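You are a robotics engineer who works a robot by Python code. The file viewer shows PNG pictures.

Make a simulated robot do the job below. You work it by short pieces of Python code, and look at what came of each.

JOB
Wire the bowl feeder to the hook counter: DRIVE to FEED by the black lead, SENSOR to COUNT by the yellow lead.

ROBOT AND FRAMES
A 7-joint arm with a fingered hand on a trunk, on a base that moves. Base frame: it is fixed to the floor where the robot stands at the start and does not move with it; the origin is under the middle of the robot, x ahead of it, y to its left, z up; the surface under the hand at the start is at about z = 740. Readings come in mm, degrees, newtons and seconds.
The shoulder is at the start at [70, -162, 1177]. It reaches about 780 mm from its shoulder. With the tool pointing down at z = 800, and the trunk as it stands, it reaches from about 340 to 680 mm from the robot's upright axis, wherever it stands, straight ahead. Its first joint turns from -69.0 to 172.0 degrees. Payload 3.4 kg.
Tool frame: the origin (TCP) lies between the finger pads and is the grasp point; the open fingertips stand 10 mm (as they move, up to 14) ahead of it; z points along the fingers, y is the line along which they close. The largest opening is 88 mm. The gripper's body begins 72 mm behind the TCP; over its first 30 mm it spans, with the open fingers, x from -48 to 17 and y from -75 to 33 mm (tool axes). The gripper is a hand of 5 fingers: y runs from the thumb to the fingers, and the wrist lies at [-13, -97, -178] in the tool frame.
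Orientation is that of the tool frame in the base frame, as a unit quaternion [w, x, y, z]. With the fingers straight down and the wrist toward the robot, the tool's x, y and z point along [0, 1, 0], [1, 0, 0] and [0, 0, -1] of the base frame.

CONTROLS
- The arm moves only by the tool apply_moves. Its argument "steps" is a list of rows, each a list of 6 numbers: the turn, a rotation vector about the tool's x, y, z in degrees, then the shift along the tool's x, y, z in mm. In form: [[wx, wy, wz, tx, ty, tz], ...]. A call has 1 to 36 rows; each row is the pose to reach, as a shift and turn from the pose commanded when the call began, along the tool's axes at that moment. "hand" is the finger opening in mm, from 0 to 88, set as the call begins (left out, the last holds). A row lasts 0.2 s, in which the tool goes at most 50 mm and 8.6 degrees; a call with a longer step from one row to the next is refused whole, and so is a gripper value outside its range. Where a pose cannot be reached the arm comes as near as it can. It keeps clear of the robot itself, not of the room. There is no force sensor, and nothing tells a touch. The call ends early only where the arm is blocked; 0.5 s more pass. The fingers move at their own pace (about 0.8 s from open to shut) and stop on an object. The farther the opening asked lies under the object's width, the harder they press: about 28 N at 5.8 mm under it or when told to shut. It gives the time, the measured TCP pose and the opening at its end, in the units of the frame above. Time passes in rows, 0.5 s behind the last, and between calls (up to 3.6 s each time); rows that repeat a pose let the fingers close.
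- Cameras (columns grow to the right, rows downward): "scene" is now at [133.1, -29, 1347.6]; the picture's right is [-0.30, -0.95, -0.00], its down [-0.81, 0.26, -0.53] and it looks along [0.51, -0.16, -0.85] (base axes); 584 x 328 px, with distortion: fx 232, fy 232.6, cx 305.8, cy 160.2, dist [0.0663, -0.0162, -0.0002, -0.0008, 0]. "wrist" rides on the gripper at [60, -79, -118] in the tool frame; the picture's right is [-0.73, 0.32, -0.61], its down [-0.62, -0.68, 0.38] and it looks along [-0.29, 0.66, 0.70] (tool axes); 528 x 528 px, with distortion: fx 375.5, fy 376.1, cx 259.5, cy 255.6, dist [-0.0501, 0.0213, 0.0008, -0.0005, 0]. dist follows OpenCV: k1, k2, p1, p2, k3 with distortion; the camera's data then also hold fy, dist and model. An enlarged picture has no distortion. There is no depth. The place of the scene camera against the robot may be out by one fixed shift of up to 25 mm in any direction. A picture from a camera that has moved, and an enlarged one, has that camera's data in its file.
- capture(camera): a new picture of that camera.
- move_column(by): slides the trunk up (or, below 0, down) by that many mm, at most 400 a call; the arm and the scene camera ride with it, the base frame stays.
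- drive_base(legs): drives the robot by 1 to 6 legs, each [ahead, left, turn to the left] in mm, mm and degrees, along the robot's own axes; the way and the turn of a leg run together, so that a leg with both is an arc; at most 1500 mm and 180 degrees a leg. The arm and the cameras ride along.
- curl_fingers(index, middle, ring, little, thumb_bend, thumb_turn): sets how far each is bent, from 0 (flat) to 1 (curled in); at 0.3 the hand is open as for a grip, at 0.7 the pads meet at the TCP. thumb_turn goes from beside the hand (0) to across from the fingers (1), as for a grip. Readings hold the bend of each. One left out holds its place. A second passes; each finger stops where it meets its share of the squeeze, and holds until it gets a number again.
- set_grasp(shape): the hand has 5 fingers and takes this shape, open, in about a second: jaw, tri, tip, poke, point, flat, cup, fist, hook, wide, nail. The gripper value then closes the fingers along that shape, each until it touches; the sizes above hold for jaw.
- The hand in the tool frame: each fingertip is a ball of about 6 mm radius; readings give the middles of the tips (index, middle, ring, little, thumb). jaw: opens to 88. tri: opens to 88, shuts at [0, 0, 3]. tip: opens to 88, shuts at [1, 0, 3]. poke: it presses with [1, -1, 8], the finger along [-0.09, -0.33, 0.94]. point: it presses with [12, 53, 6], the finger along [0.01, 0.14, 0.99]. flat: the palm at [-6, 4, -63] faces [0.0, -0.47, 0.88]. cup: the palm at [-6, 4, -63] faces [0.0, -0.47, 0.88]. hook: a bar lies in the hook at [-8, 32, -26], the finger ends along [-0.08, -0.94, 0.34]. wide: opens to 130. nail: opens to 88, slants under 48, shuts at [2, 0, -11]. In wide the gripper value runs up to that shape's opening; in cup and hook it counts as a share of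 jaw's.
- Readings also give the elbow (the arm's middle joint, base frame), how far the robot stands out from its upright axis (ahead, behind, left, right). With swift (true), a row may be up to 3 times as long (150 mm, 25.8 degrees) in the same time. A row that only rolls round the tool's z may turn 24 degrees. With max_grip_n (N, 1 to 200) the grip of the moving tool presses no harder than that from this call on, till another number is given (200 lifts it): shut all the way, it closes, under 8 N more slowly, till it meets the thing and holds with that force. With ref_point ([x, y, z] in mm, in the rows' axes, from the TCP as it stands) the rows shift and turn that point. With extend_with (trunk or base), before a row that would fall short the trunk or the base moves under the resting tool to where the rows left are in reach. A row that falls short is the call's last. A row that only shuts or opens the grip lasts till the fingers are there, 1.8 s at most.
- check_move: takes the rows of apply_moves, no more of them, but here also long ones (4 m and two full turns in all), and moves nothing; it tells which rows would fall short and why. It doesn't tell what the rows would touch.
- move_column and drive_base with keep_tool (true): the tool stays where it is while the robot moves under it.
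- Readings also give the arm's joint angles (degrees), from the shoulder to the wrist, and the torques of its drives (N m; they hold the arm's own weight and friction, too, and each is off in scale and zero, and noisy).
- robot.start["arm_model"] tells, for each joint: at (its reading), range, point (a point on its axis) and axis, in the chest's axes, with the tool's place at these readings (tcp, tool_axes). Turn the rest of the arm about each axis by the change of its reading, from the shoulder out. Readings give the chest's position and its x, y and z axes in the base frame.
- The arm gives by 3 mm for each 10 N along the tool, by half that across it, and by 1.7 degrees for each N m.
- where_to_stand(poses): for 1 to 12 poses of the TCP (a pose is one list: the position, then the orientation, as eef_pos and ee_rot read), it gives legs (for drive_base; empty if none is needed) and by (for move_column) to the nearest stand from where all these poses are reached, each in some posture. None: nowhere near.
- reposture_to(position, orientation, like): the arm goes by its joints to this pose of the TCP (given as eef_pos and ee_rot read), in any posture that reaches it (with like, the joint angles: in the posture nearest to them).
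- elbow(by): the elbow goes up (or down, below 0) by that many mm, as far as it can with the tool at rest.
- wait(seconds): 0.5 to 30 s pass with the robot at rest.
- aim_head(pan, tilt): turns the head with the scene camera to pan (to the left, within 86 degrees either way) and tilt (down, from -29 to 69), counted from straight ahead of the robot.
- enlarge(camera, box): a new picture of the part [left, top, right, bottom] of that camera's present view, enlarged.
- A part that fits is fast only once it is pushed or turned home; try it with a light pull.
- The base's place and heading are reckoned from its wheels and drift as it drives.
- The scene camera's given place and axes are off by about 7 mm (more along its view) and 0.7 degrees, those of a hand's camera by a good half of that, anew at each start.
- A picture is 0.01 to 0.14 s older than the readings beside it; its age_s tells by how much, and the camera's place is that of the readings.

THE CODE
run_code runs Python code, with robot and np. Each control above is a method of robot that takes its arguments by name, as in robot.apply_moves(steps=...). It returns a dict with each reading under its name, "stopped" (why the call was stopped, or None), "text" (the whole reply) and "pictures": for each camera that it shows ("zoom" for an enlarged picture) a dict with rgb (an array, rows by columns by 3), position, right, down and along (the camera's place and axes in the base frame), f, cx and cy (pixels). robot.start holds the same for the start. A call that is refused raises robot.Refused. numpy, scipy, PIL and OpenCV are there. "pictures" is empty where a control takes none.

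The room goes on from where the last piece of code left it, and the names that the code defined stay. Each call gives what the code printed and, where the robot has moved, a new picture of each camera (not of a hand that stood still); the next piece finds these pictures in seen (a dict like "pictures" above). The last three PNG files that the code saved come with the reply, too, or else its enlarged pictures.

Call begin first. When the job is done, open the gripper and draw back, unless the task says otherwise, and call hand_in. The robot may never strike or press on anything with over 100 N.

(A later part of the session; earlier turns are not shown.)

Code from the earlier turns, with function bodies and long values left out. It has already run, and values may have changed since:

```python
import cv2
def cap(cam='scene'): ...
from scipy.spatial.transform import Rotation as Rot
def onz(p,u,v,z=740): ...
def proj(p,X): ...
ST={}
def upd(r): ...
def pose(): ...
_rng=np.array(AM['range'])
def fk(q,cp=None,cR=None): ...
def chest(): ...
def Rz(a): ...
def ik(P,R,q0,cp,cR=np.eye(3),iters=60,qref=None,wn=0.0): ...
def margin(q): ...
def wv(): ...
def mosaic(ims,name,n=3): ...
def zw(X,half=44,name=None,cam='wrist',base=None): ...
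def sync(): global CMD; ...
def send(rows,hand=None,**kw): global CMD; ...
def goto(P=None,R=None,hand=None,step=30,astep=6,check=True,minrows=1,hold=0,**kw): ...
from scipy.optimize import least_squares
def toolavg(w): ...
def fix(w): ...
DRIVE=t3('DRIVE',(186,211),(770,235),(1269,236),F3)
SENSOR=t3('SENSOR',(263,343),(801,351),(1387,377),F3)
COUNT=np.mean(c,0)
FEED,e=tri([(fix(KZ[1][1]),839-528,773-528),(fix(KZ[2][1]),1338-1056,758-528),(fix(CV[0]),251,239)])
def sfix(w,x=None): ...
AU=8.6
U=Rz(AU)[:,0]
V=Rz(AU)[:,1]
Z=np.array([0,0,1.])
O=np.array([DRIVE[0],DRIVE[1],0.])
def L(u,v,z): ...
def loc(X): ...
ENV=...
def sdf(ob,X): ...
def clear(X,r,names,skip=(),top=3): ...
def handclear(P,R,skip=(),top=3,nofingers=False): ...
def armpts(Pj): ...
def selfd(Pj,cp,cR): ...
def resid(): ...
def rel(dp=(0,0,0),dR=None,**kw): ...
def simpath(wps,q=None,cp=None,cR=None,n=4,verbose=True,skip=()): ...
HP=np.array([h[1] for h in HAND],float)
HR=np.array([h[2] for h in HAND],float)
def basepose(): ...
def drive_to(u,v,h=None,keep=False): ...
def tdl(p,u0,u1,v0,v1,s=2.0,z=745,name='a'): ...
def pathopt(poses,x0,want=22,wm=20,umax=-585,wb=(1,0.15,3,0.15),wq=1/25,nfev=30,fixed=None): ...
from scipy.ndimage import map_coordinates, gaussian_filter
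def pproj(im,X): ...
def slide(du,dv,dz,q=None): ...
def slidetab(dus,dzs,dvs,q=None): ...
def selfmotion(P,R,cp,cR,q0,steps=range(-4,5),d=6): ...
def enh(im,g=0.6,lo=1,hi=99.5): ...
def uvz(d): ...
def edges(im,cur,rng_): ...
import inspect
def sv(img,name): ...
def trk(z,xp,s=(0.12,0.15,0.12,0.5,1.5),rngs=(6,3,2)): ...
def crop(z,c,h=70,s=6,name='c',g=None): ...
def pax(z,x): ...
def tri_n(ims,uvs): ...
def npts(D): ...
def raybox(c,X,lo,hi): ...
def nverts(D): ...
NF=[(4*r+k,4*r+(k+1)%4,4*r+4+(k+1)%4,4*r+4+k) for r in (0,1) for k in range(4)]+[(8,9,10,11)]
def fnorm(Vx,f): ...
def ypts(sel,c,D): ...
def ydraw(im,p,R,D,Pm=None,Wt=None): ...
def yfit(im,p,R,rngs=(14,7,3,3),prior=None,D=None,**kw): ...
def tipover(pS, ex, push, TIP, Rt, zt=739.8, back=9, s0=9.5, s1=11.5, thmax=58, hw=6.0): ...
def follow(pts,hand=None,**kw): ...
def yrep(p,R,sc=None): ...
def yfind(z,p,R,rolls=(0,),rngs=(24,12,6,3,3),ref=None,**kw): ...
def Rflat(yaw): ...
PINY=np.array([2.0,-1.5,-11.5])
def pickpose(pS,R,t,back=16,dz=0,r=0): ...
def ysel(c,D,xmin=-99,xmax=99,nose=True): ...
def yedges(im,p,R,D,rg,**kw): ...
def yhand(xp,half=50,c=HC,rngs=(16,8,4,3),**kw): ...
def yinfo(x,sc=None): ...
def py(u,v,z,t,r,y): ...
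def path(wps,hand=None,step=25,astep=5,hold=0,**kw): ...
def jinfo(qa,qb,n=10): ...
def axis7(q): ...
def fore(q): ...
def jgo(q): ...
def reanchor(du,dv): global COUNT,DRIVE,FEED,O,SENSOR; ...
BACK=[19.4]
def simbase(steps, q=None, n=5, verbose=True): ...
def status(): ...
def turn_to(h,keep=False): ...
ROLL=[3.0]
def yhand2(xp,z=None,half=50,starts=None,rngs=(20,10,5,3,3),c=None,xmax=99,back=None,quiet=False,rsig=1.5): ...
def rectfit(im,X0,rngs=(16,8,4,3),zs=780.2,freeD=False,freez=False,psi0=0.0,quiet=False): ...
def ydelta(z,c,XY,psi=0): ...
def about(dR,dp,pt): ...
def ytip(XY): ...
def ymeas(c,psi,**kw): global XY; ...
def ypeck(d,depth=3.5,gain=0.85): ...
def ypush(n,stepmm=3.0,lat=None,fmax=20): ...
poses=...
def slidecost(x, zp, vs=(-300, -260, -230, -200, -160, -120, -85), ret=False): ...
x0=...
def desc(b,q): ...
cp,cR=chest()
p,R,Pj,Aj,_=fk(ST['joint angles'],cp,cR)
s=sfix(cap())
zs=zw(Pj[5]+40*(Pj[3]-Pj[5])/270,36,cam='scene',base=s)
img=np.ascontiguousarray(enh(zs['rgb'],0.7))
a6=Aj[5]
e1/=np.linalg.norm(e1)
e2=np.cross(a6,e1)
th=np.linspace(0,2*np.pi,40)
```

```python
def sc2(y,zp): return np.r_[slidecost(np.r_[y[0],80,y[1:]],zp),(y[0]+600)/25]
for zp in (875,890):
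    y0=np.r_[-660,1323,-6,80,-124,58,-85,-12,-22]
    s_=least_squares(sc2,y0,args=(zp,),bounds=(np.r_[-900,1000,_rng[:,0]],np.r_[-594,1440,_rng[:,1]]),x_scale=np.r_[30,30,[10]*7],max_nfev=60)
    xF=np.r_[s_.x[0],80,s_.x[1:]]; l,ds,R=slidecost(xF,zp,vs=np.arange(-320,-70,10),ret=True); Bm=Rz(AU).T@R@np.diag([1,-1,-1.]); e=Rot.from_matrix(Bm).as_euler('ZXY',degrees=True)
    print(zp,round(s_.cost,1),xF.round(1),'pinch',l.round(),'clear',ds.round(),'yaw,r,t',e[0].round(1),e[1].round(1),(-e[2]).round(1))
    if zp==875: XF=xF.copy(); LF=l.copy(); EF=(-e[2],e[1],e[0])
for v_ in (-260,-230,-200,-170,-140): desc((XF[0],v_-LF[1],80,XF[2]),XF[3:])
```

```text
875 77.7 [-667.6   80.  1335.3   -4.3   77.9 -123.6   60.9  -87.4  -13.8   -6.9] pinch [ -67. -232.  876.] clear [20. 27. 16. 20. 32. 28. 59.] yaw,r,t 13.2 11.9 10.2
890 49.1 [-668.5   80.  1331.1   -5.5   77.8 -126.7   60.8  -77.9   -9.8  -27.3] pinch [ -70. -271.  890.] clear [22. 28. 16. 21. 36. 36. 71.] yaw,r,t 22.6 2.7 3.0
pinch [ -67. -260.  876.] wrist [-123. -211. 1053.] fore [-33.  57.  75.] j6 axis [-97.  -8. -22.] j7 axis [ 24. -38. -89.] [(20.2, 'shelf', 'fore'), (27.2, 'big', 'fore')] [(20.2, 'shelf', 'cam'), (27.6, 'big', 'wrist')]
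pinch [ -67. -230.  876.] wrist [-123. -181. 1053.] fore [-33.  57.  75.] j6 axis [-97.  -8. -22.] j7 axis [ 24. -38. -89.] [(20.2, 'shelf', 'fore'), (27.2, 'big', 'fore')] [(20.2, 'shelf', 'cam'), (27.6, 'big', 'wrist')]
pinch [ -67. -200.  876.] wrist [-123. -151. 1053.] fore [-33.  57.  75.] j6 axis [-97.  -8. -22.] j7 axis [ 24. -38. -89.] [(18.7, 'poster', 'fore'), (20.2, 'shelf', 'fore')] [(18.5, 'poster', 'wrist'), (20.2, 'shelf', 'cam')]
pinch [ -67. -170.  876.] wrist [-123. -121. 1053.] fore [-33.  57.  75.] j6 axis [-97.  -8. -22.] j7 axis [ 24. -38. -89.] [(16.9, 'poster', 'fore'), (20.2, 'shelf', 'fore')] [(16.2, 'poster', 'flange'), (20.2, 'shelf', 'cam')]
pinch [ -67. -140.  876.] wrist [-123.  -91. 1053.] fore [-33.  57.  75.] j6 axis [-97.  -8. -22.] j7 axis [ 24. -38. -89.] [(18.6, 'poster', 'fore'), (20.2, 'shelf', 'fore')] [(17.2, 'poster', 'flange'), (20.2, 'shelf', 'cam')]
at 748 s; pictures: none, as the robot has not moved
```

```python
def simsteps(b0,q,steps,n=6):
    # steps: ('b',db) frozen arm; ('k',db) keep tool; ('a',pose) arm move
    b0=np.array(b0,float); q=np.array(q,float); mk=lambda b:(L(b[0],b[1],b[3]),Rz(AU+b[2])); P0,R0=fk(q,*mk(b0))[:2]
    for kind,a in steps:
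        b=b0+np.array(a,float) if kind in 'bk' else b0; P,R=a if kind=='a' else (P0,R0); dv=Rot.from_matrix(R0.T@R).as_rotvec(); W={}; mg=1e9; em=0
        for s in np.linspace(0,1,n+1)[1:]:
            bs=b0+(b-b0)*s
            if kind!='b': q,e=ik(P0+(P-P0)*s,R0@Rot.from_rotvec(dv*s).as_matrix(),q,*mk(bs)); em=max(em,e)
            p,Rt_,Pj,_,_=fk(q,*mk(bs)); mg=min(mg,margin(q))
            for d_,k,nm in clear(*armpts(Pj),top=3)+handclear(p,Rt_,top=3,skip=('table',)):
                if d_<W.get(k,(1e9,))[0]: W[k]=(d_,nm)
        b0=b; P0,R0=p,Rt_; print(kind,b.round(),loc(p+Rt_@PINY).round(),'e%.3f mg%d'%(em,mg),q.round(),sorted([(v_[0],k,v_[1]) for k,v_ in W.items()])[:3])
    return b0,q
bF=(XF[0],-100-LF[1],80,XF[2])
simsteps(bF,XF[3:],[('a',py(-60,-90,855,11,7,9)),('k',(35,10,0,0)),('k',(0,0,0,-30)),('a',py(-52,-80,825,13,3,4)),('k',(35,25,0,0)),('k',(0,0,0,-40)),('a',py(-45,-72,800,16,0,0)),('a',py(-41,-69.4,781,17.5,-2,0)),('a',py(-32,-69.4,780,17.5,-2,0)),('a',py(-16,-69.4,780,22,-2,0))]);
```

```text
a [-668.  132.   80. 1335.] [-60. -90. 855.] e0.000 mg12 [   7.   73. -134.   57. -106.   -6.   19.] [(11.7, 'poster', 'wrist'), (15.5, 'gusset', 'wrist'), (19.3, 'shelf', 'fore')]
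k [-633.  142.   80. 1335.] [-60. -90. 855.] e0.000 mg1 [  14.   73. -146.   67.  -50.  -12.  -33.] [(11.7, 'poster', 'wrist'), (16.6, 'gusset', 'wrist'), (19.9, 'shelf', 'fore')]
k [-633.  142.   80. 1305.] [-60. -90. 855.] e0.000 mg0 [  19.   80. -147.   74.  -41.  -12.  -49.] [(11.7, 'poster', 'wrist'), (16.6, 'gusset', 'wrist'), (19.0, 'shelf', 'fore')]
a [-633.  142.   80. 1305.] [-52. -80. 825.] e0.000 mg0 [  20.   73. -147.   67.    1.   -5.  -80.] [(11.1, 'poster', 'wrist'), (17.6, 'gusset', 'wrist'), (19.5, 'shelf', 'fore')]
k [-598.  167.   80. 1305.] [-52. -80. 825.] e0.000 mg1 [   9.   74. -137.   72.   -4.  -12.  -77.] [(12.4, 'poster', 'fore'), (14.9, 'shelf', 'fore'), (22.2, 'big', 'fore')]
k [-598.  167.   80. 1265.] [-52. -80. 825.] e0.000 mg4 [  17.   83. -142.   82.   -3.  -14.  -85.] [(11.2, 'shelf', 'fore'), (16.0, 'poster', 'fore'), (18.4, 'big', 'fore')]
a [-598.  167.   80. 1265.] [-45. -72. 800.] e0.000 mg0 [  22.   76. -147.   76.   22.  -13.  -99.] [(11.2, 'shelf', 'fore'), (17.8, 'poster', 'fore'), (20.2, 'big', 'fore')]
a [-598.  167.   80. 1265.] [-41. -69. 781.] e0.000 mg0 [  20.   71. -147.   71.   34.  -13. -107.] [(14.1, 'poster', 'fore'), (15.0, 'bowl', 'cam'), (17.4, 'gold', 'thumb')]
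a [-598.  167.   80. 1265.] [-32. -69. 780.] e0.000 mg0 [  19.   70. -147.   69.   39.  -11. -111.] [(8.4, 'bowl', 'cam'), (14.9, 'poster', 'fore'), (16.4, 'gold', 'thumb')]
a [-598.  167.   80. 1265.] [-16. -69. 780.] e0.000 mg0 [  16.   69. -145.   66.   39.  -13. -108.] [(5.9, 'bowl', 'cam'), (6.6, 'feeder', 'thumb'), (16.4, 'gold', 'thumb')]
at 748 s; pictures: none, as the robot has not moved
```

```python
def standS(poses,x0,h,j6min=25,want=28,wm=22):
    m=len(poses)
    def res(x):
        cp_,cR_=L(x[0],x[1],x[2]),Rz(AU+h); qs=x[3:].reshape(m,7); r=[]
        for (P,R),q in zip(poses,qs):
            p,Rt_,Pj,_,_=fk(q,cp_,cR_); XA,rA,_=armpts(Pj)
            r+=[(p-P),np.degrees(Rot.from_matrix(Rt_@R.T).as_rotvec())*3,[max(want-(sdf(ENV[k],XA)-rA).min(),0)/3 for k in ('shelf','poster','big','gusset')],np.maximum(wm-np.minimum(q-_rng[:,0],_rng[:,1]-q),0)/3,[max(j6min-q[5],0)/2,max(20-selfd(Pj,cp_,cR_),0)/4]]
        r+=[np.diff(qs,axis=0).ravel()/20]; return np.concatenate(r)
    s_=least_squares(res,x0,bounds=(np.r_[-900,-500,1000,np.tile(_rng[:,0],m)],np.r_[-592,440,1440,np.tile(_rng[:,1],m)]),x_scale=np.r_[30,30,30,[10]*7*m],max_nfev=60)
    x=s_.x; cp_,cR_=L(x[0],x[1],x[2]),Rz(AU+h); print('h',h,'cost',round(s_.cost,1),x[:3].round())
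    for q in x[3:].reshape(m,7): print('    ',q.round(),clear(*armpts(fk(q,cp_,cR_)[2]),top=2))
    return x
psS=[py(-50,-80,822,13,0,0),py(-41,-69.4,781,17.5,-2,0),py(-16,-69.4,780,22,-2,0)]
for h in (55,67,80):
    XS=standS(psS,np.r_[-595,120,1280,np.tile([20,72,-115,70,-130,28,40],3)],h)
```

```text
h 55 cost 49.7 [-592.  299. 1246.]
     [  27.   91. -121.   76. -129.   26.    6.] [(16.6, 'shelf', 'fore'), (17.3, 'poster', 'fore')]
     [  28.   81. -127.   68. -133.   26.   19.] [(9.6, 'poster', 'fore'), (26.4, 'shelf', 'fore')]
     [  27.   78. -127.   63. -136.   26.   25.] [(13.7, 'poster', 'fore'), (22.7, 'shelf', 'fore')]
h 67 cost 38.5 [-600.  262. 1141.]
     [  30.  113. -125.   92. -124.   24.    0.] [(16.6, 'poster', 'fore'), (18.3, 'shelf', 'fore')]
     [   6.  101. -112.   89. -142.   23.   33.] [(14.3, 'poster', 'fore'), (22.9, 'shelf', 'fore')]
     [   5.   99. -111.   85. -145.   23.   39.] [(18.6, 'shelf', 'fore'), (20.2, 'poster', 'fore')]
h 80 cost 37.2 [-605.  166. 1096.]
     [  25.  122. -125.  103. -118.   24.    2.] [(16.6, 'poster', 'fore'), (18.1, 'shelf', 'fore')]
     [   6.  109. -117.  100. -139.   22.   39.] [(15.4, 'poster', 'fore'), (22.2, 'shelf', 'fore')]
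     [   1.  106. -113.   97. -144.   22.   48.] [(18.6, 'shelf', 'fore'), (22.5, 'poster', 'fore')]
at 748 s; pictures: none, as the robot has not moved
```

```python
qS=np.array([28,112,-122,92,-124,25,3.])
def sc3(y,zp,h): return np.r_[slidecost(np.r_[y[0],h,y[1:]],zp),(y[0]+600)/25,max(24-y[7],0)/1.5,(y[2:]-qS)/40]
FS={}
for h in (70,):
  for zp in (850,875,890):
    y0=np.r_[-630,1200,30,112,-122,88,-115,28,-8]
    s_=least_squares(sc3,y0,args=(zp,h),bounds=(np.r_[-900,1000,_rng[:,0]],np.r_[-594,1440,_rng[:,1]]),x_scale=np.r_[30,30,[10]*7],max_nfev=80)
    xF=np.r_[s_.x[0],h,s_.x[1:]]; l,ds,R=slidecost(xF,zp,vs=np.arange(-320,-70,10),ret=True); Bm=Rz(AU).T@R@np.diag([1,-1,-1.]); e=Rot.from_matrix(Bm).as_euler('ZXY',degrees=True)
    print(zp,round(s_.cost,1),xF.round(1),'pinch',l.round(),'clear',ds.round(),'yaw,r,t',e[0].round(1),e[1].round(1),(-e[2]).round(1)); FS[zp]=(xF,l,(-e[2],e[1],e[0]))
    desc((xF[0],-190-l[1],h,xF[2]),xF[3:])
```

```text
850 304.7 [-638.4   70.  1190.5   29.7  107.8 -120.5   87.6 -104.1   29.9   34.2] pinch [ -55. -299.  858.] clear [15. 24.  9. 14. 30. 24. 54.] yaw,r,t -38.0 15.0 34.6
pinch [ -55. -190.  858.] wrist [-103.  -78. 1006.] fore [-36.  19.  91.] j6 axis [-92.  23. -30.] j7 axis [ 10. -60. -79.] [(13.7, 'poster', 'fore'), (14.7, 'shelf', 'fore')] [(17.0, 'poster', 'wrist'), (21.1, 'gusset', 'wrist')]
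875 64.8 [-667.1   70.  1194.9   40.   117.4 -123.4   86.6 -108.7   19.3  -45.9] pinch [ -63. -273.  883.] clear [22. 29. 17. 22. 29. 28. 63.] yaw,r,t 25.6 6.3 6.3
pinch [ -63. -190.  883.] wrist [-125. -135. 1056.] fore [-50.  18.  85.] j6 axis [-85.  29. -44.] j7 axis [ 30. -42. -85.] [(17.5, 'poster', 'fore'), (22.3, 'shelf', 'fore')] [(17.3, 'poster', 'wrist'), (22.3, 'shelf', 'cam')]
890 53.3 [-647.9   70.  1213.9   26.8  113.9 -121.3   91.  -119.9   19.   -31.4] pinch [ -75. -290.  895.] clear [22. 27. 16. 22. 42. 44. 78.] yaw,r,t 26.3 2.0 -1.0
pinch [ -75. -190.  895.] wrist [-125. -115. 1065.] fore [-36.  27.  89.] j6 axis [-96.   0. -28.] j7 axis [ 24. -52. -82.] [(22.3, 'shelf', 'fore'), (26.2, 'poster', 'fore')] [(17.2, 'poster', 'flange'), (22.3, 'shelf', 'cam')]
at 748 s; pictures: none, as the robot has not moved
```

```python
XF,LF,EF=FS[890]
bF=(XF[0],-95-LF[1],70,XF[2])
simsteps(bF,XF[3:],[('a',py(-62,-88,860,5,1,13)),('k',(25,30,0,0)),('k',(0,0,0,-40)),('a',py(-50,-80,822,13,0,0)),('k',(22,15,0,0)),('a',py(-45,-72,800,16,0,0)),('k',(0,0,0,-35)),('a',py(-41,-69.4,781,17.5,-2,0)),('a',py(-32,-69.4,780,17.5,-2,0)),('a',py(-16,-69.4,780,22,-2,0))]);
print()
b0=np.r_[basepose(),ST['chest position'][2]]
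simsteps(b0,ST['joint angles'],[('a',py(-237,-215,780,18.5,0,92)),('a',py(-237,-215,747,18.5,0,92)),('a',py(-237,-225,800,18.5,0,90)),('b',(0,0,0,60)),('a',py(-215,-280,920,15,0,60)),('k',(0,0,13.6,0)),('k',(80,150,0,0)),('a',py(-195,-300,925,5,0,35)),('k',(70,120,0,0)),('a',py(-175,-315,905,-1,2,26))]);
print((XF[0]-100,-315-LF[1]))
```

```text
a [-648.  195.   70. 1214.] [-62. -88. 860.] e0.000 mg22 [  31.  107. -124.   85. -113.   23.  -21.] [(15.0, 'shelf', 'fore'), (19.0, 'poster', 'wrist'), (22.2, 'gusset', 'flange')]
k [-623.  225.   70. 1214.] [-62. -88. 860.] e0.000 mg13 [  35.  108. -134.   86. -124.   19.  -10.] [(14.5, 'shelf', 'fore'), (19.0, 'poster', 'wrist'), (24.0, 'big', 'fore')]
k [-623.  225.   70. 1174.] [-62. -88. 860.] e0.000 mg14 [  28.  114. -125.   91. -119.   19.  -18.] [(14.7, 'shelf', 'fore'), (19.0, 'poster', 'wrist'), (24.1, 'big', 'fore')]
a [-623.  225.   70. 1174.] [-50. -80. 822.] e0.000 mg16 [  36.  107. -130.   87. -118.   26.   -1.] [(15.5, 'poster', 'fore'), (15.8, 'shelf', 'fore'), (25.9, 'big', 'fore')]
k [-601.  240.   70. 1174.] [-50. -80. 822.] e0.000 mg10 [  39.  109. -136.   90. -127.   25.    7.] [(15.9, 'poster', 'fore'), (15.9, 'shelf', 'fore'), (24.4, 'big', 'fore')]
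a [-601.  240.   70. 1174.] [-45. -72. 800.] e0.000 mg3 [  47.  106. -143.   88. -135.   27.   17.] [(11.1, 'poster', 'fore'), (17.4, 'shelf', 'fore'), (25.7, 'big', 'fore')]
k [-601.  240.   70. 1139.] [-45. -72. 800.] e0.000 mg5 [  41.  112. -133.   93. -132.   29.    9.] [(7.8, 'poster', 'fore'), (23.5, 'shelf', 'fore'), (27.7, 'bowl', 'cam')]
a [-601.  240.   70. 1139.] [-41. -69. 781.] e0.000 mg9 [  45.  108. -138.   91. -135.   32.   15.] [(4.7, 'poster', 'fore'), (15.0, 'bowl', 'cam'), (17.4, 'gold', 'thumb')]
a [-601.  240.   70. 1139.] [-32. -69. 780.] e0.000 mg9 [  44.  107. -137.   89. -133.   31.   14.] [(6.0, 'poster', 'fore'), (8.4, 'bowl', 'cam'), (16.4, 'gold', 'thumb')]
a [-601.  240.   70. 1139.] [-16. -69. 780.] e0.000 mg6 [  48.  107. -140.   87. -138.   32.   20.] [(5.9, 'bowl', 'cam'), (6.6, 'feeder', 'thumb'), (10.8, 'poster', 'fore')]

a [-945. -299.   56. 1175.] [-237. -215.  780.] e0.000 mg16 [  69.   72. -119.   67. -148.   14.  -61.] [(36.0, 'tray', 'index'), (64.3, 'poster', 'thumb'), (127.4, 'gusset', 'cam')]
a [-945. -299.   56. 1175.] [-237. -215.  747.] e0.000 mg9 [  59.   67. -112.   59. -155.   11.  -54.] [(24.4, 'tray', 'index'), (64.9, 'poster', 'thumb'), (115.1, 'table', 'fore')]
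a [-945. -299.   56. 1175.] [-237. -225.  800.] e0.000 mg10 [  74.   75. -121.   72. -144.   18.  -64.] [(25.0, 'tray', 'index'), (68.1, 'poster', 'thumb'), (123.9, 'table', 'fore')]
b [-945. -299.   56. 1235.] [-237. -225.  860.] e0.000 mg19 [  74.   75. -121.   72. -144.   18.  -64.] [(59.9, 'tray', 'index'), (71.6, 'poster', 'thumb'), (140.0, 'green', 'little')]
a [-945. -299.   56. 1235.] [-215. -280.  920.] e0.000 mg22 [  85.   81. -118.   79. -133.   49.  -62.] [(81.8, 'poster', 'thumb'), (112.1, 'tray', 'index'), (152.2, 'shelf', 'index')]
k [-945. -299.   70. 1235.] [-215. -280.  920.] e0.000 mg27 [  83.  100. -120.   80. -133.   44.  -62.] [(116.0, 'poster', 'cam'), (152.2, 'shelf', 'index'), (154.9, 'tray', 'index')]
k [-865. -149.   70. 1235.] [-215. -280.  920.] e0.000 mg18 [  80.  126. -123.   97. -146.   35.  -62.] [(116.0, 'poster', 'cam'), (152.2, 'shelf', 'index'), (154.9, 'tray', 'index')]
a [-865. -149.   70. 1235.] [-195. -300.  925.] e0.000 mg21 [  76.  115. -117.   87. -126.   57.  -59.] [(63.9, 'poster', 'cam'), (122.3, 'shelf', 'cam'), (129.0, 'big', 'cam')]
k [-795.  -29.   70. 1235.] [-195. -300.  925.] e0.000 mg14 [  74.  132. -125.   92. -132.   44.  -62.] [(63.9, 'poster', 'cam'), (122.3, 'shelf', 'cam'), (129.0, 'big', 'cam')]
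a [-795.  -29.   70. 1235.] [-175. -315.  905.] e0.000 mg16 [  77.  123. -129.   77. -115.   47.  -70.] [(57.1, 'poster', 'cam'), (79.8, 'shelf', 'cam'), (91.0, 'big', 'cam')]
(np.float64(-747.9011135476836), np.float64(-25.112246745823143))
at 748 s; pictures: none, as the robot has not moved
```

```python
w=wv(); za=fix(zw(L(-237,-202,746),58,base=w)); pA2,RA2,sc,img=yfind(za,L(-238,-196,746),Rflat(92),(0,12,-12),rngs=(30,15,7,3,3)); yrep(pA2,RA2,sc); sv(img,'p')
P,Rt=pickpose(pA2,RA2,19,back=19.5,dz=16)
simpath([(P+12*Z,Rt),(P,Rt),(P-16*Z,Rt)],skip=('table',))
```

```text
shoulder [-238.2 -195.3  745.1] yaw 92.4 pitch -2.1 wide-axis elev 2.1 0.91
[335.  145.  762.3] e 0.0 mg 14 [  67.2   71.1 -118.1   65.5 -150.3   12.8  -58.1] (32.4, 'tray', 'index') self 164
[335.  145.  750.3] e 0.0 mg 11 [  63.3   69.5 -115.3   62.8 -152.9   11.7  -55.5] (26.8, 'tray', 'index') self 163
[335.  145.  734.3] e 0.0 mg 8 [  58.3   67.2 -111.6   58.8 -156.    10.2  -52.6] (24.7, 'tray', 'index') self 161
at 748 s; pictures: p.png
```

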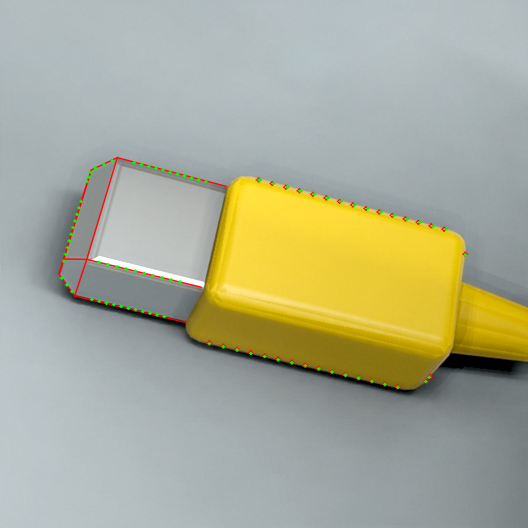

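```python
path([(P+12*Z,Rt),(P,Rt)],step=8,hand=25,hold=1); status()
w=resid(); exA=RA2[:,0]; za=fix(zw(pA2-4*exA,50,base=w)); p1,R1,sc,img=yfind(za,pA2,RA2,(0,),xmin=-12); yrep(p1,R1,sc); sv(img,'p')
Rf=Rflat(92.4); p,R=toolavg(w); e_=Rf.T@(p+R@PINY-p1); print('pinch rel plug',e_,ST['fingertips'])
```

```text
base [-944.7 -299.2   56.4] 1173.9 pinch [-235.8 -214.6  761.4] q [  62.   70. -112.   63. -151.   13.  -59.] mg 13 [(128.5, 'poster', 'fore'), (129.0, 'table', 'fore')] [(12.8, 'table', 'thumb'), (25.3, 'tray', 'index')] w 24.8
meas-cmd [1.94, 0.06, -0.4] [0.21, -0.04, -0.16] w 24.8
shoulder [-237.8 -195.5  745.1] yaw 92.6 pitch -1.6 wide-axis elev 3.1 0.85
pinch rel plug [-19.6  -1.5  16.3] [[2.0, 18.7, -11.6], [-7.4, -2.9, -40.1], [-20.8, -6.3, -46.0], [-30.1, -7.2, -52.4], [2.2, -18.8, -11.2]]
at 750 s; pictures: scene, wrist, p.png
```

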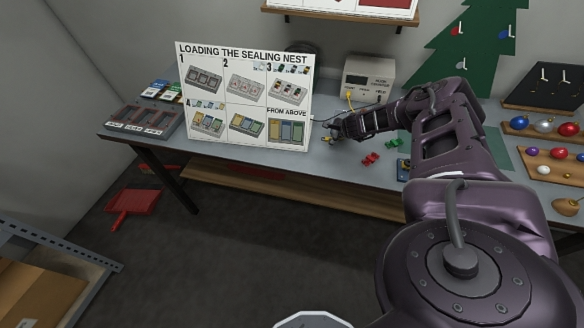

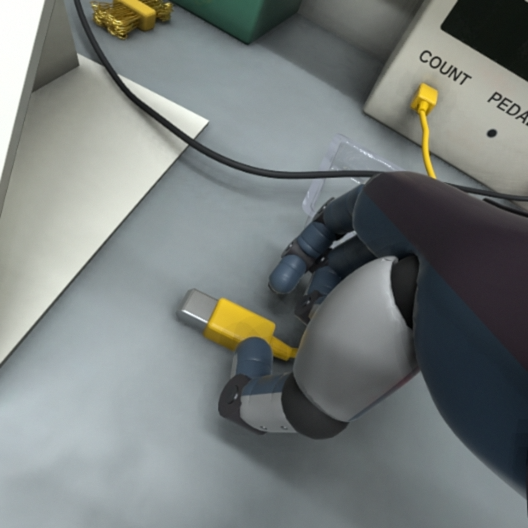

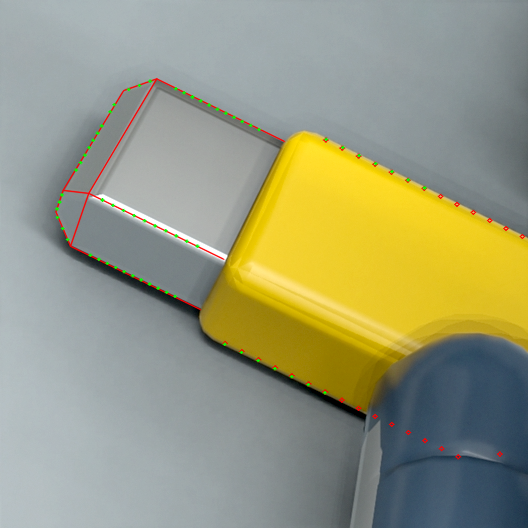

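```python
rel(Rf@np.array([0.0,1.5,-8]),step=4); rel(Rf@np.array([0,0,-8.4]),step=3,hold=1)
w=resid(); za=fix(zw(p1-4*exA,50,base=w)); p2,R2,sc,img1=yfind(za,p1,R1,(0,),xmin=-9); yrep(p2,R2,sc)
p,R=toolavg(w); e_=Rf.T@(p+R@PINY-p2); print('pinch rel plug',e_)
assert abs(e_[1])<3 and e_[2]<2.8
send([[0]*6]*6,hand=0,max_grip_n=5); print(ST['gripper_width'],ST['fingertips'])
send([[0]*6]*3,hand=0,max_grip_n=20); print(ST['gripper_width'],ST['fingertips'])
rel(12*Z,step=4,hold=1); print(ST['gripper_width'],ST['fingertips'])
Rt0=Rt.T@Rf; BACK[0]=float(-e_[0]); ROLL[0]=3.0; XY=(PINY+Rt0@np.array([BACK[0],0,-1.0]),Rt0)
XY,z,img=yhand2(XY); mosaic([img1,img],'m',2)
```

```text
meas-cmd [0.23, -0.19, 1.26] [0.28, -0.06, -0.17] w 25.4
shoulder [-238.6 -194.4  745.3] yaw 93.2 pitch -0.4 wide-axis elev 2.3 0.89
pinch rel plug [-20.6   0.9   1.3]
11.8 [[3.4, 9.3, -10.7], [-6.8, -3.0, -45.9], [-20.8, -6.3, -51.4], [-29.6, -5.2, -55.6], [1.9, -13.6, -11.9]]
9.8 [[3.0, 8.8, -10.1], [-7.0, -1.7, -49.1], [-20.8, -3.3, -53.9], [-30.6, -4.5, -59.5], [1.9, -13.6, -11.9]]
9.2 [[3.0, 8.8, -10.1], [-6.3, -2.3, -50.0], [-22.4, -3.8, -55.4], [-30.6, -4.5, -59.5], [1.9, -13.6, -11.9]]
in hand: shoulder [19.9 -1.5 -3.2] t 21.5 yaw(to index) -0.3 roll(left up) 3.8 pinch rel [-19.7   0.1   1.1] 0.93
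at 755 s; pictures: scene, wrist, m.png
```

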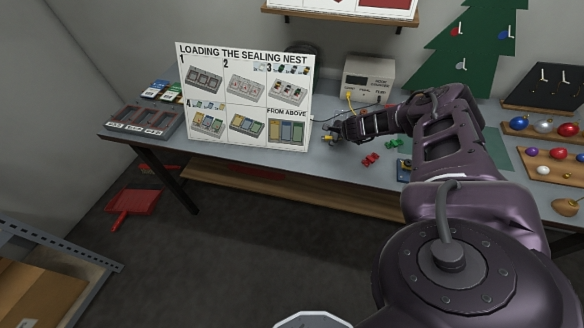

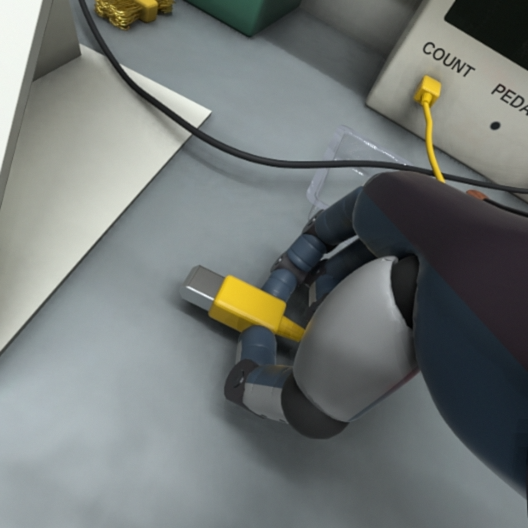

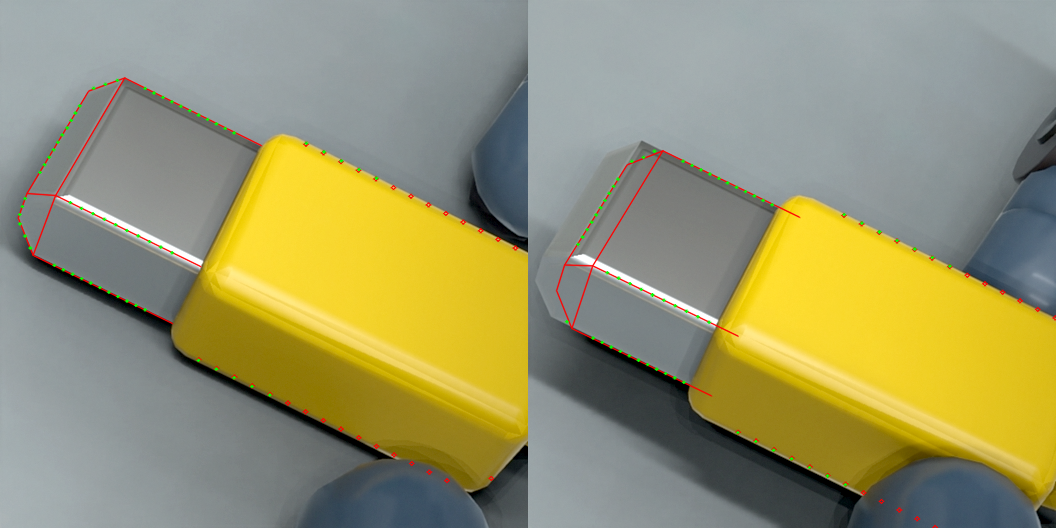

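```python
_ysel1=ysel
def ysel(c,D,xmin=-99,xmax=99,nose=True):
    out=_ysel1(c,D,xmin,xmax,nose)
    if nose and c[0]>-25 and xmax>=0:
        Vx=nverts(D)
        for k in range(4):
            if np.dot(fnorm(Vx,NF[k]),c-Vx[NF[k][0]])>15:
                for s in np.linspace(0.15,0.85,7): out.append(('n',(k,(k+1)%4),s,'j','j'))
    return out
def yedges(im,p,R,D,rg,**kw):
    c=R.T@(im['position']-p); sel=ysel(c,D,**kw); X,T=ypts(sel,c,D)
    uv=pproj(im,p+X@R.T); t=pproj(im,p+(X+0.1*T)@R.T)-uv; t/=np.linalg.norm(t,axis=1)[:,None]; n=np.c_[-t[:,1],t[:,0]]
    isb=np.array([o[0]=='b' or len(o)==5 for o in sel]); isr=np.array([len(o)==4 for o in sel]); cc=np.where(isb[:,None],pproj(im,p+R@np.array([-D['Lb']/2,0,0])),pproj(im,p+R@np.array([6,0,0.])))
    n*=np.sign(((uv-cc)*n).sum(1))[:,None]
    n[isr]*=np.sign(n[isr,1])[:,None]
    if '_y2' not in im:
        f=im['rgb'].astype(float); im['_g']=gaussian_filter(np.log(f.mean(2)+10),0.9); im['_y2']=gaussian_filter(((f[...,0]+f[...,1])/2-f[...,2])/((f[...,0]+f[...,1])/2+25)*120,0.9)
    s=np.arange(-rg,rg+0.01,0.25); q=uv[:,None,None,:]+t[:,None,None,:]*np.array([-3,0,3])[None,:,None,None]+n[:,None,None,:]*s[None,None,:,None]
    smp=lambda g: map_coordinates(g,[q[...,1],q[...,0]],order=1,mode='nearest').mean(1)
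    G=np.gradient(smp(im['_g']),axis=1)*4/0.04
    gy=np.maximum(-np.gradient(smp(im['_y2']),axis=1),0)*4/8; gg=np.where(isr[:,None],np.maximum(-G,0),np.abs(G))
    gr=np.where(isb[:,None],gy,gg)*np.exp(-0.5*(s/(rg*0.9))**2); i=gr.argmax(1)
    H,W=im['rgb'].shape[:2]; inside=(uv[:,0]>3)&(uv[:,0]<W-3)&(uv[:,1]>3)&(uv[:,1]<H-3)
    return sel,uv+(s[i]-1.2*isr)[:,None]*n,n,np.minimum(gr[np.arange(len(i)),i],1)*inside
BACK[0]=21.2; HC=(224,288)
XY,z,img=yhand2(XY,z); sv(img,'p')
path([py(-237,-222,800,18.5,0,90),py(-232,-240,840,17,0,80)],step=12); status()
upd(robot.move_column(by=70)); sync(); status()
s=sfix(cap()); zw(L(-150,-270,790),34,cam='scene',base=s,name='s');
```

```text
in hand: shoulder [21.5 -1.5 -2.5] t 21.8 yaw(to index) -0.1 roll(left up) 3.8 pinch rel [-21.4   0.1   1.1] 0.96
base [-946.  -299.9   56.4] 1174.1 pinch [-233.5 -241.7  839.8] q [  70.   82. -106.   81. -138.   35.  -72.] mg 26 [(162.3, 'poster', 'fore'), (209.5, 'table', 'fore')] [(84.1, 'poster', 'thumb'), (85.9, 'tray', 'index')] w 9.3
base [-944.8 -300.4   56.4] 1243.6 pinch [-233.2 -242.3  908.3] q [  70.   82. -105.   81. -138.   35.  -72.] mg 26 [(189.9, 'poster', 'fore'), (235.4, 'shelf', 'fore')] [(93.8, 'poster', 'thumb'), (147.4, 'tray', 'index')] w 9.3
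at 759 s; pictures: scene, wrist, p.png, s.png
```

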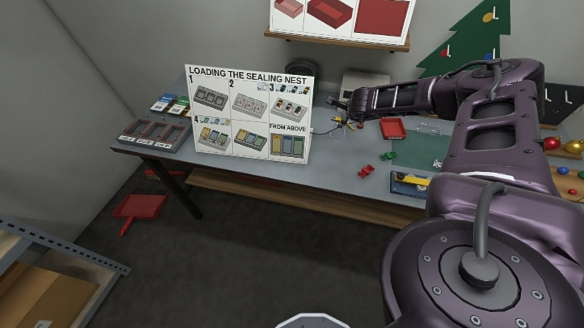

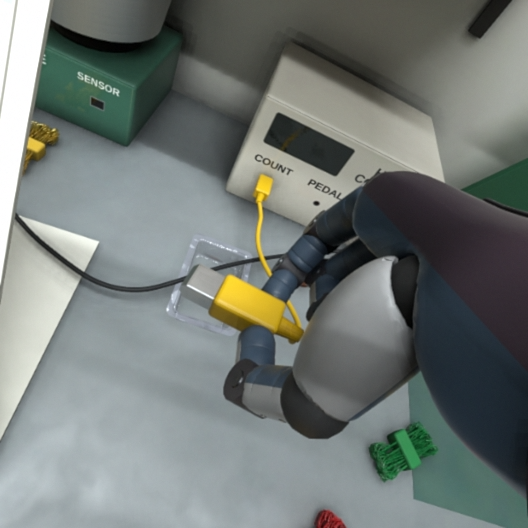

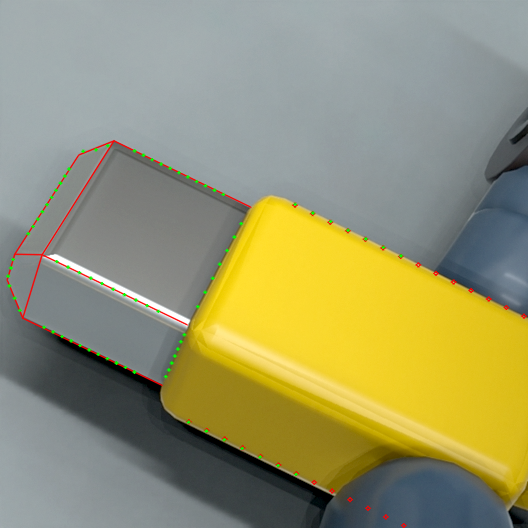

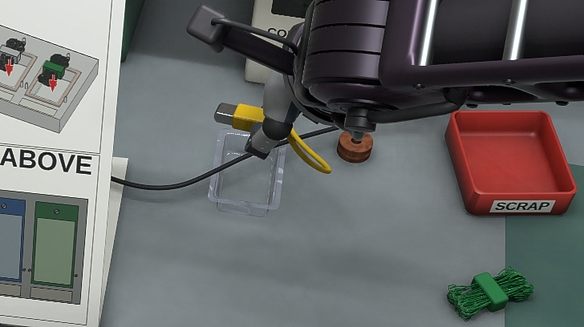

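```python
w=wv(); zsn=fix(zw((97,103),44,base=w)); cS,img,psiS=rectfit(zsn,onz(fix(w),97,103,780.2),freeD=True); sv(img,'c'); print('PEDAL',loc(onz(fix(w),316.5,203.5,780.2)),'foot corner',loc(onz(fix(w),100,241,742)))
path([py(-215,-285,915,15,0,60)],step=12,astep=4); status()
turn_to(70,True); status()
drive_to(-865,-150,keep=True); status()
```

```text
socket [5.72, -73.64, 780.2, 12.83, 8.86, -1.19] rms 0.17
PEDAL [  -0.9 -314.   780.2] foot corner [-116.6 -133.8  742. ]
base [-945.  -300.6   56.4] 1243.6 pinch [-215.1 -286.2  916.5] q [  70.   82. -102.   78. -135.   49.  -62.] mg 29 [(186.6, 'poster', 'fore'), (223.6, 'shelf', 'fore')] [(117.6, 'poster', 'cam'), (152.3, 'tray', 'index')] w 9.3
base [-944.7 -300.3   69.9] 1243.6 pinch [-215.5 -286.3  917. ] q [  61.   98. -105.   80. -134.   39.  -55.] mg 30 [(188.0, 'poster', 'fore'), (224.7, 'shelf', 'fore')] [(119.1, 'poster', 'cam'), (152.9, 'tray', 'index')] w 9.3
base [-866.2 -151.4   69.8] tcp [-215.  -289.3  904.9] [65.8, 119.7, -123.6, 95.1, -157.2, 27.7, -38.3]
base [-866.2 -151.4   69.8] 1244.2 pinch [-216.9 -289.5  916.5] q [  66.  120. -124.   95. -157.   28.  -38.] mg 7 [(190.5, 'poster', 'fore'), (226.2, 'shelf', 'fore')] [(121.7, 'poster', 'cam'), (153.2, 'tray', 'index')] w 9.3
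at 767 s; pictures: scene, wrist, c.png
```

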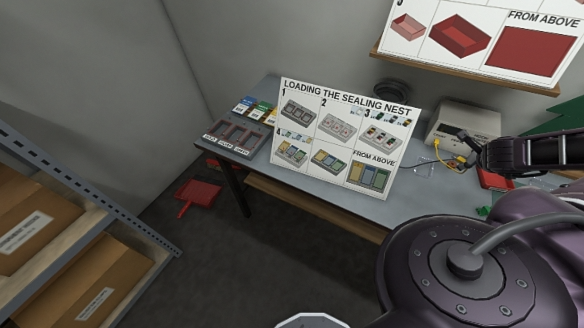

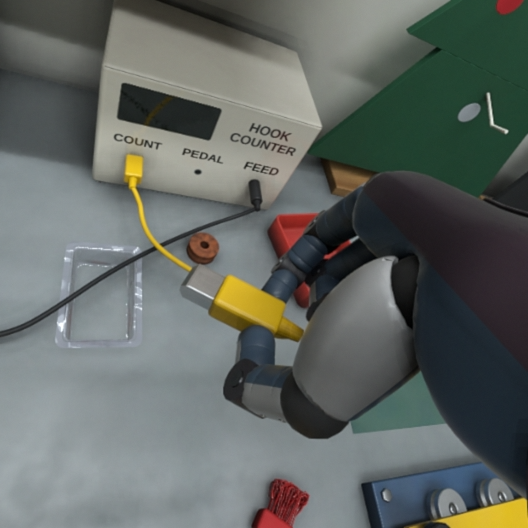

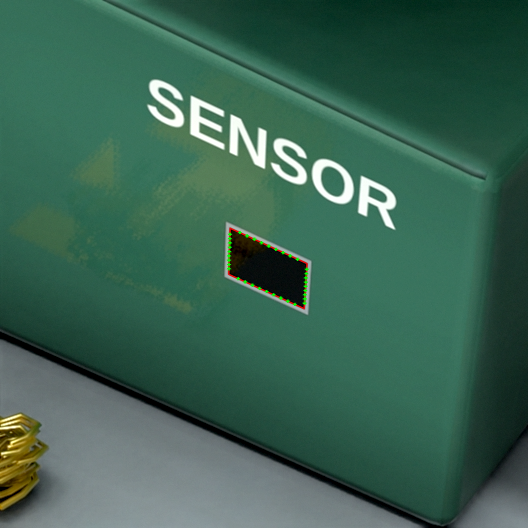

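```python
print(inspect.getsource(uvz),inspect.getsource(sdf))
def reanchor2(model,meas,rot=None):
    global O,U,V,AU,DRIVE,SENSOR,COUNT,FEED
    A=np.array([L(m[0],m[1],0) for m in model]); B=np.array([np.r_[m[:2],0] for m in meas]); a0,b0=A.mean(0),B.mean(0)
    th=np.degrees(np.arctan2(np.cross(A-a0,B-b0)[:,2].sum(),((A-a0)*(B-b0)).sum())) if rot is None else rot
    Rm=Rz(th); T=lambda X:(np.array(X)-a0)@Rm.T+b0
    print('rot',round(th,2),'shift',uvz(b0-a0),'res',np.linalg.norm(T(A)-B,axis=1).round(1))
    O=T(O); U=Rm@U; V=Rm@V; AU=AU+th; DRIVE,SENSOR,COUNT,FEED=map(T,(DRIVE,SENSOR,COUNT,FEED))
    for k,ob in list(ENV.items()): ENV[k]=('b',T(ob[1]),Rm@ob[2],ob[3]) if ob[0]=='b' else (ob[0],T(ob[1]))+tuple(ob[2:])
print(ENV['poster'][2].round(2))
```

```text
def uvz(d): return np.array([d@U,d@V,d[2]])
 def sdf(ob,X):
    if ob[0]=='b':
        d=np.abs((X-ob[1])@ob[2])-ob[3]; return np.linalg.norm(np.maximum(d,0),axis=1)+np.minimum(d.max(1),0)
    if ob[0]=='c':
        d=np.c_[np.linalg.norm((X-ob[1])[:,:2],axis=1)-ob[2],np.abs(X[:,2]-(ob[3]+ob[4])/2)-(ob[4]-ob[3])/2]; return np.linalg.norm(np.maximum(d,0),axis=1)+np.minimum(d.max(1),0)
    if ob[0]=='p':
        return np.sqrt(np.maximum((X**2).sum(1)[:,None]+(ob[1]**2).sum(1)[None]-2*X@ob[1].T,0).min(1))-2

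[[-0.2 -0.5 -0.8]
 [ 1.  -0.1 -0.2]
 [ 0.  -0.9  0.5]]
at 767 s; pictures: none, as the robot has not moved
```

```python
reanchor2([(0,-69.4),(-1.2,-311)],[L(5.72,-73.64,0),L(-0.9,-314,0)])
w=fix(wv()); print('PEDAL',loc(onz(w,197.5,171.5,780.2)),'spool',loc(onz(w,204,244,755)))
def overlay(im,keys=('poster','shelf','counter','feeder')):
    img=np.ascontiguousarray(im['rgb'].copy())
    for k in keys:
        _,c_,R_,h=ENV[k]; C=np.array([[a,b,d] for a in (-1,1) for b in (-1,1) for d in (-1,1)])
        for i in range(8):
            for j in range(i):
                if np.abs(C[i]-C[j]).sum()==2:
                    X=c_+(np.linspace(C[i],C[j],12)*h)@R_.T
                    if ((X-im['position'])@im['along']).min()>20: cv2.polylines(img,[(np.clip(proj(im,X),-3000,3000)*8).astype(np.int32)],False,(255,0,0),1,cv2.LINE_AA,3)
    return img
s=sfix(cap()); z1=zw(L(-130,-110,1020),40,cam='scene',base=s); 
z1f=sfix(z1); sv(cv2.resize(overlay(z1f),None,fx=2,fy=2,interpolation=cv2.INTER_CUBIC),'s')
```

```text
rot -1.29 shift [ 3.  -3.6  0. ] res [0.6 0.6]
PEDAL [  -2.5 -310.3  780.2] spool [ -70.2 -320.4  755. ]
at 767 s; pictures: s.png
```

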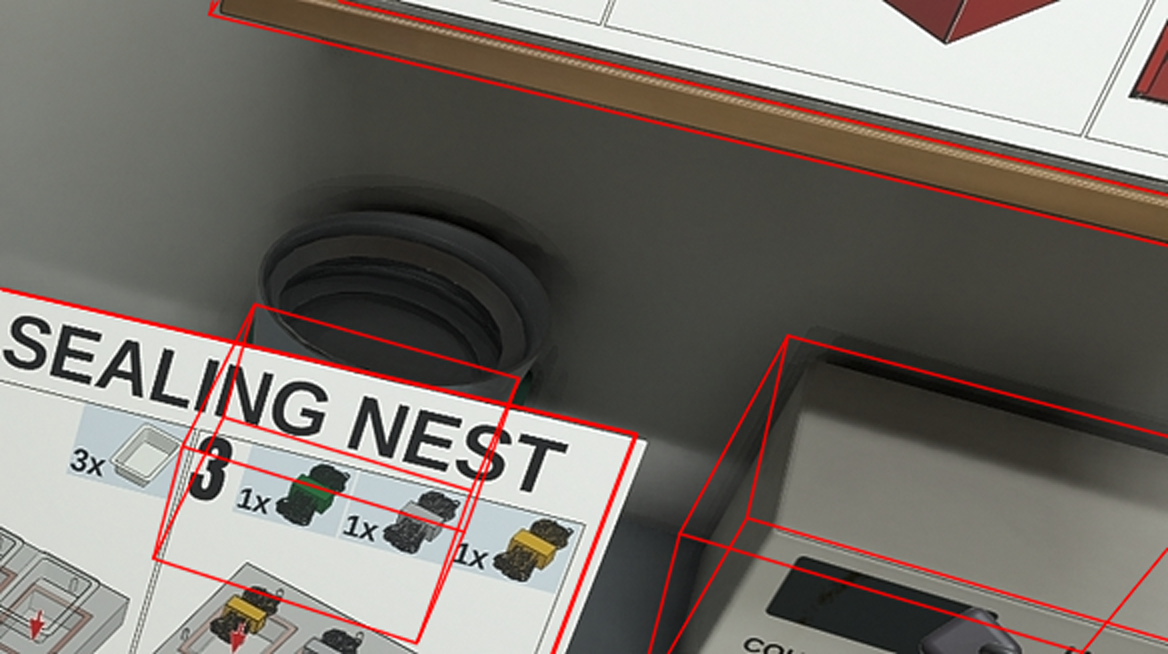

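```python
status()
b0=np.r_[basepose(),ST['chest position'][2]]
steps=[('a',py(-195,-305,915,5,0,35)),('k',(-800-b0[0],-40-b0[1],0,0)),('a',py(-175,-318,905,-1,2,26)),('k',(52,12,0,-20))]
simsteps(b0,ST['joint angles'],steps)
path([steps[0][1]],step=10,astep=4); status()
drive_to(-800,-40,keep=True); status()
path([steps[2][1]],step=10,astep=4); status()
```

```text
base [-869.9 -167.3   71.1] 1244.2 pinch [-217.7 -290.8  916.5] q [  66.  120. -124.   95. -157.   28.  -38.] mg 7 [(193.5, 'poster', 'fore'), (226.9, 'shelf', 'fore')] [(124.8, 'poster', 'cam'), (153.5, 'tray', 'index')] w 9.3
a [-870. -167.   71. 1244.] [-195. -305.  915.] e0.000 mg12 [  52.  108. -111.   84. -119.   46.  -48.] [(64.1, 'poster', 'cam'), (123.4, 'shelf', 'cam'), (131.2, 'big', 'cam')]
k [-800.  -40.   71. 1244.] [-195. -305.  915.] e0.000 mg16 [  55.  120. -131.   89. -135.   29.  -36.] [(64.1, 'poster', 'cam'), (123.4, 'shelf', 'cam'), (131.2, 'big', 'cam')]
a [-800.  -40.   71. 1244.] [-175. -318.  905.] e0.000 mg16 [  46.  109. -130.   75.  -97.   26.  -59.] [(59.4, 'poster', 'cam'), (79.8, 'shelf', 'cam'), (91.0, 'big', 'cam')]
k [-748.  -28.   71. 1224.] [-175. -318.  905.] e0.000 mg18 [  44.  119. -128.   90. -117.   26.  -43.] [(63.4, 'poster', 'cam'), (79.8, 'shelf', 'cam'), (91.0, 'big', 'cam')]
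base [-869.7 -167.1   71.1] 1244.2 pinch [-193.7 -302.3  915.4] q [  52.  108. -110.   85. -121.   46.  -47.] mg 34 [(124.8, 'poster', 'fore'), (171.3, 'shelf', 'fore')] [(61.3, 'poster', 'cam'), (123.0, 'shelf', 'cam')] w 9.1
base [-799.6  -39.2   71. ] tcp [-193.4 -305.7  902.6] [54.9, 120.8, -129.7, 90.4, -136.6, 29.6, -35.7]
base [-799.6  -39.2   71. ] 1242.1 pinch [-193.6 -303.8  914.2] q [  55.  121. -130.   90. -137.   30.  -36.] mg 17 [(124.8, 'poster', 'fore'), (171.0, 'shelf', 'fore')] [(61.9, 'poster', 'cam'), (123.1, 'shelf', 'cam')] w 9.1
base [-799.4  -40.3   71. ] 1242.6 pinch [-175.4 -317.9  906.1] q [  44.  110. -128.   77.  -98.   26.  -59.] mg 19 [(97.8, 'poster', 'fore'), (122.4, 'shelf', 'fore')] [(63.2, 'poster', 'cam'), (79.6, 'shelf', 'cam')] w 9.1
at 774 s; pictures: scene, wrist
```

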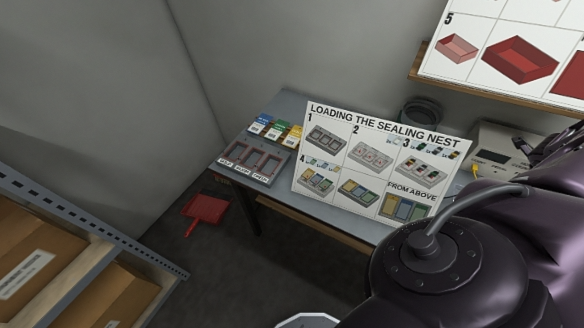

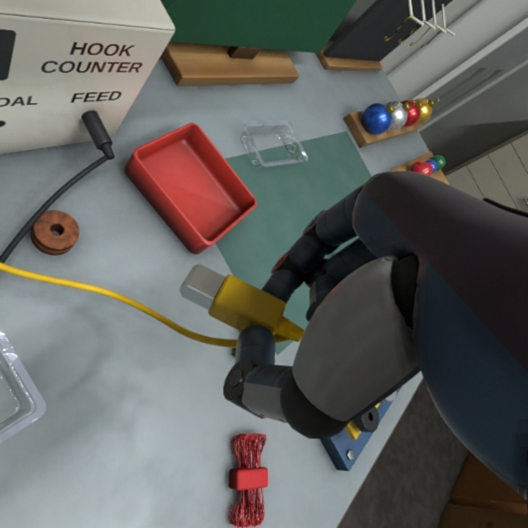

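```python
drive_to(-750,-28,keep=True); status()
upd(robot.move_column(by=-25,keep_tool=True)); sync()
goto(*py(-176,-318,895,-1,2,26),step=5,hold=1); status()
cp,cR=chest(); sm=selfmotion(*pose(),cp,cR,ST['joint angles'],steps=range(-3,4),d=8)
for k in sorted(sm):
    q=sm[k]; Pj=fk(q,cp,cR)[2]; print(q.round(),loc(Pj[3]).round(),[slide(101,dv,0,q)[0] for dv in (0,120,160,220)])
```

```text
base [-752.8  -27.3   71. ] tcp [-178.6 -319.2  894.7] [44.4, 115.8, -130.7, 88.6, -118.9, 25.5, -39.0]
base [-752.8  -27.3   71. ] 1243.6 pinch [-177.1 -317.2  906.2] q [  44.  116. -131.   89. -119.   26.  -39.] mg 16 [(98.0, 'poster', 'fore'), (124.7, 'shelf', 'fore')] [(62.2, 'poster', 'cam'), (81.3, 'shelf', 'cam')] w 9.1
base [-752.   -27.6   71. ] 1218.9 pinch [-174.6 -318.5  894.4] q [  42.  117. -128.   89. -116.   25.  -42.] mg 19 [(92.7, 'poster', 'fore'), (121.8, 'shelf', 'fore')] [(62.6, 'poster', 'cam'), (83.2, 'shelf', 'cam')] w 9.1
[  49.  120. -129.   88. -115.   30.  -48.] [-351. -211. 1292.] [(18.2, 'shelf', 'wrist'), (18.2, 'shelf', 'wrist'), (18.2, 'shelf', 'wrist'), (18.2, 'shelf', 'wrist')]
[  57.  123. -130.   88. -116.   35.  -53.] [-367. -230. 1284.] [(18.2, 'shelf', 'wrist'), (18.2, 'shelf', 'wrist'), (18.2, 'shelf', 'wrist'), (18.2, 'shelf', 'wrist')]
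[  49.  120. -129.   88. -115.   30.  -48.] [-351. -212. 1292.] [(18.2, 'shelf', 'wrist'), (18.2, 'shelf', 'wrist'), (18.2, 'shelf', 'wrist'), (18.2, 'shelf', 'wrist')]
[  42.  117. -128.   88. -114.   25.  -43.] [-338. -193. 1296.] [(18.2, 'shelf', 'wrist'), (18.2, 'shelf', 'wrist'), (18.2, 'shelf', 'wrist'), (18.2, 'shelf', 'wrist')]
[  34.  114. -126.   88. -115.   20.  -38.] [-326. -177. 1297.] [(18.2, 'shelf', 'wrist'), (18.2, 'shelf', 'wrist'), (18.2, 'shelf', 'wrist'), (18.2, 'shelf', 'wrist')]
[  26.  112. -123.   88. -117.   16.  -32.] [-317. -162. 1296.] [(18.2, 'shelf', 'wrist'), (18.2, 'shelf', 'wrist'), (18.2, 'shelf', 'wrist'), (18.2, 'shelf', 'wrist')]
[  18.  110. -120.   88. -120.   13.  -25.] [-310. -149. 1294.] [(18.2, 'shelf', 'wrist'), (18.2, 'shelf', 'wrist'), (18.2, 'shelf', 'wrist'), (18.2, 'shelf', 'wrist')]
at 778 s; pictures: scene, wrist
```

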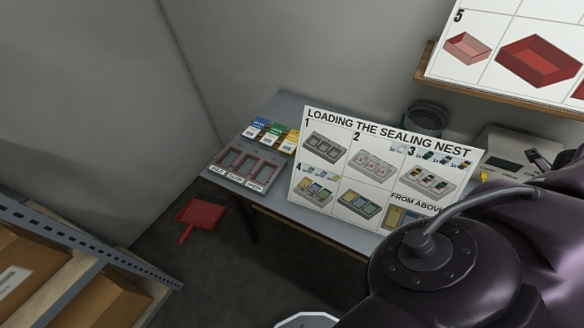

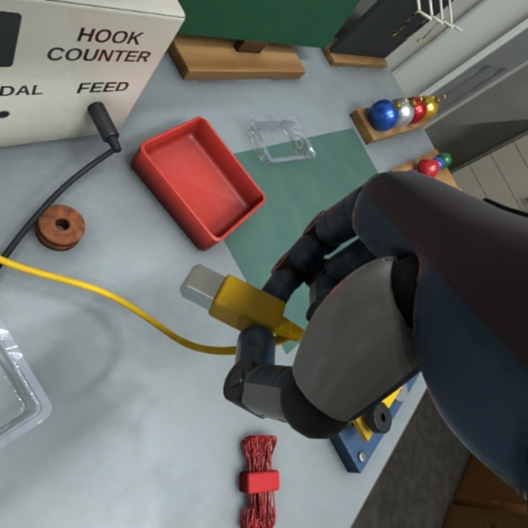

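```python
bu,bv,bh=basepose(); drive_to(bu+60,bv); status()
w=fix(wv()); tdl(w,-250,30,-480,-200,3,z=755,name='a')
print(loc(onz(w,*proj(w,L(-69,-321.5,755))[0],755)),proj(w,L(-69,-321.5,755)),proj(w,L(-1.2,-311,780.2)),proj(w,L(-1.5,-370.7,780.2)))
slidetab([32,36,40,44],[0,5,-5],[0,40,80,100,120,140,160,190,220])
```

```text
base [-693.4  -26.6   71. ] tcp [-118.7 -320.9  883.6] [42.0, 117.4, -128.1, 89.1, -116.3, 25.1, -42.0]
base [-693.4  -26.6   71. ] 1218.1 pinch [-117.2 -319.   895.1] q [  42.  117. -128.   89. -116.   25.  -42.] mg 19 [(64.5, 'shelf', 'fore'), (69.1, 'big', 'fore')] [(36.5, 'shelf', 'cam'), (53.4, 'big', 'cam')] w 9.2
[ -69.  -321.5  755. ] [[103.4 299.4]] [[ 46.1 196.5]] [[131.9 176.5]]
dz 0 du 32  23s  23s  23s  20p  10p   6p   8p  10p  12g
dz 0 du 36  22s  22s  22s  22p  14p  10p  12p  14p  16g
dz 0 du 40  22s  22s  22s  22s  17p  14p  15p  18p  19g
dz 0 du 44  20s  20s  20s  20s  20s  18p  19p  20s  20s
dz 5 du 32  18s  18s  18s  18s  12p   9p  10p  12p  14g
dz 5 du 36  17s  17s  17s  17s  15p  12p  14p  16p  17s
dz 5 du 40  17s  17s  17s  17s  17s  16p  17s  17s  17s
dz 5 du 44  17s  17s  17s  17s  17s  17s  17s  17s  17s
dz -5 du 32  28s  28s  22p  16p   9p   5p   6p   9p  10g
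dz -5 du 36  27s  27s  24p  18p  12p   9p  10p  13p  14g
dz -5 du 40  24s  24s  24s  20p  16p  12p  14p  17p  18g
dz -5 du 44  20s  20s  20s  20s  19p  16p  18p  20s  20s
at 780 s; pictures: scene, wrist, a.png
```

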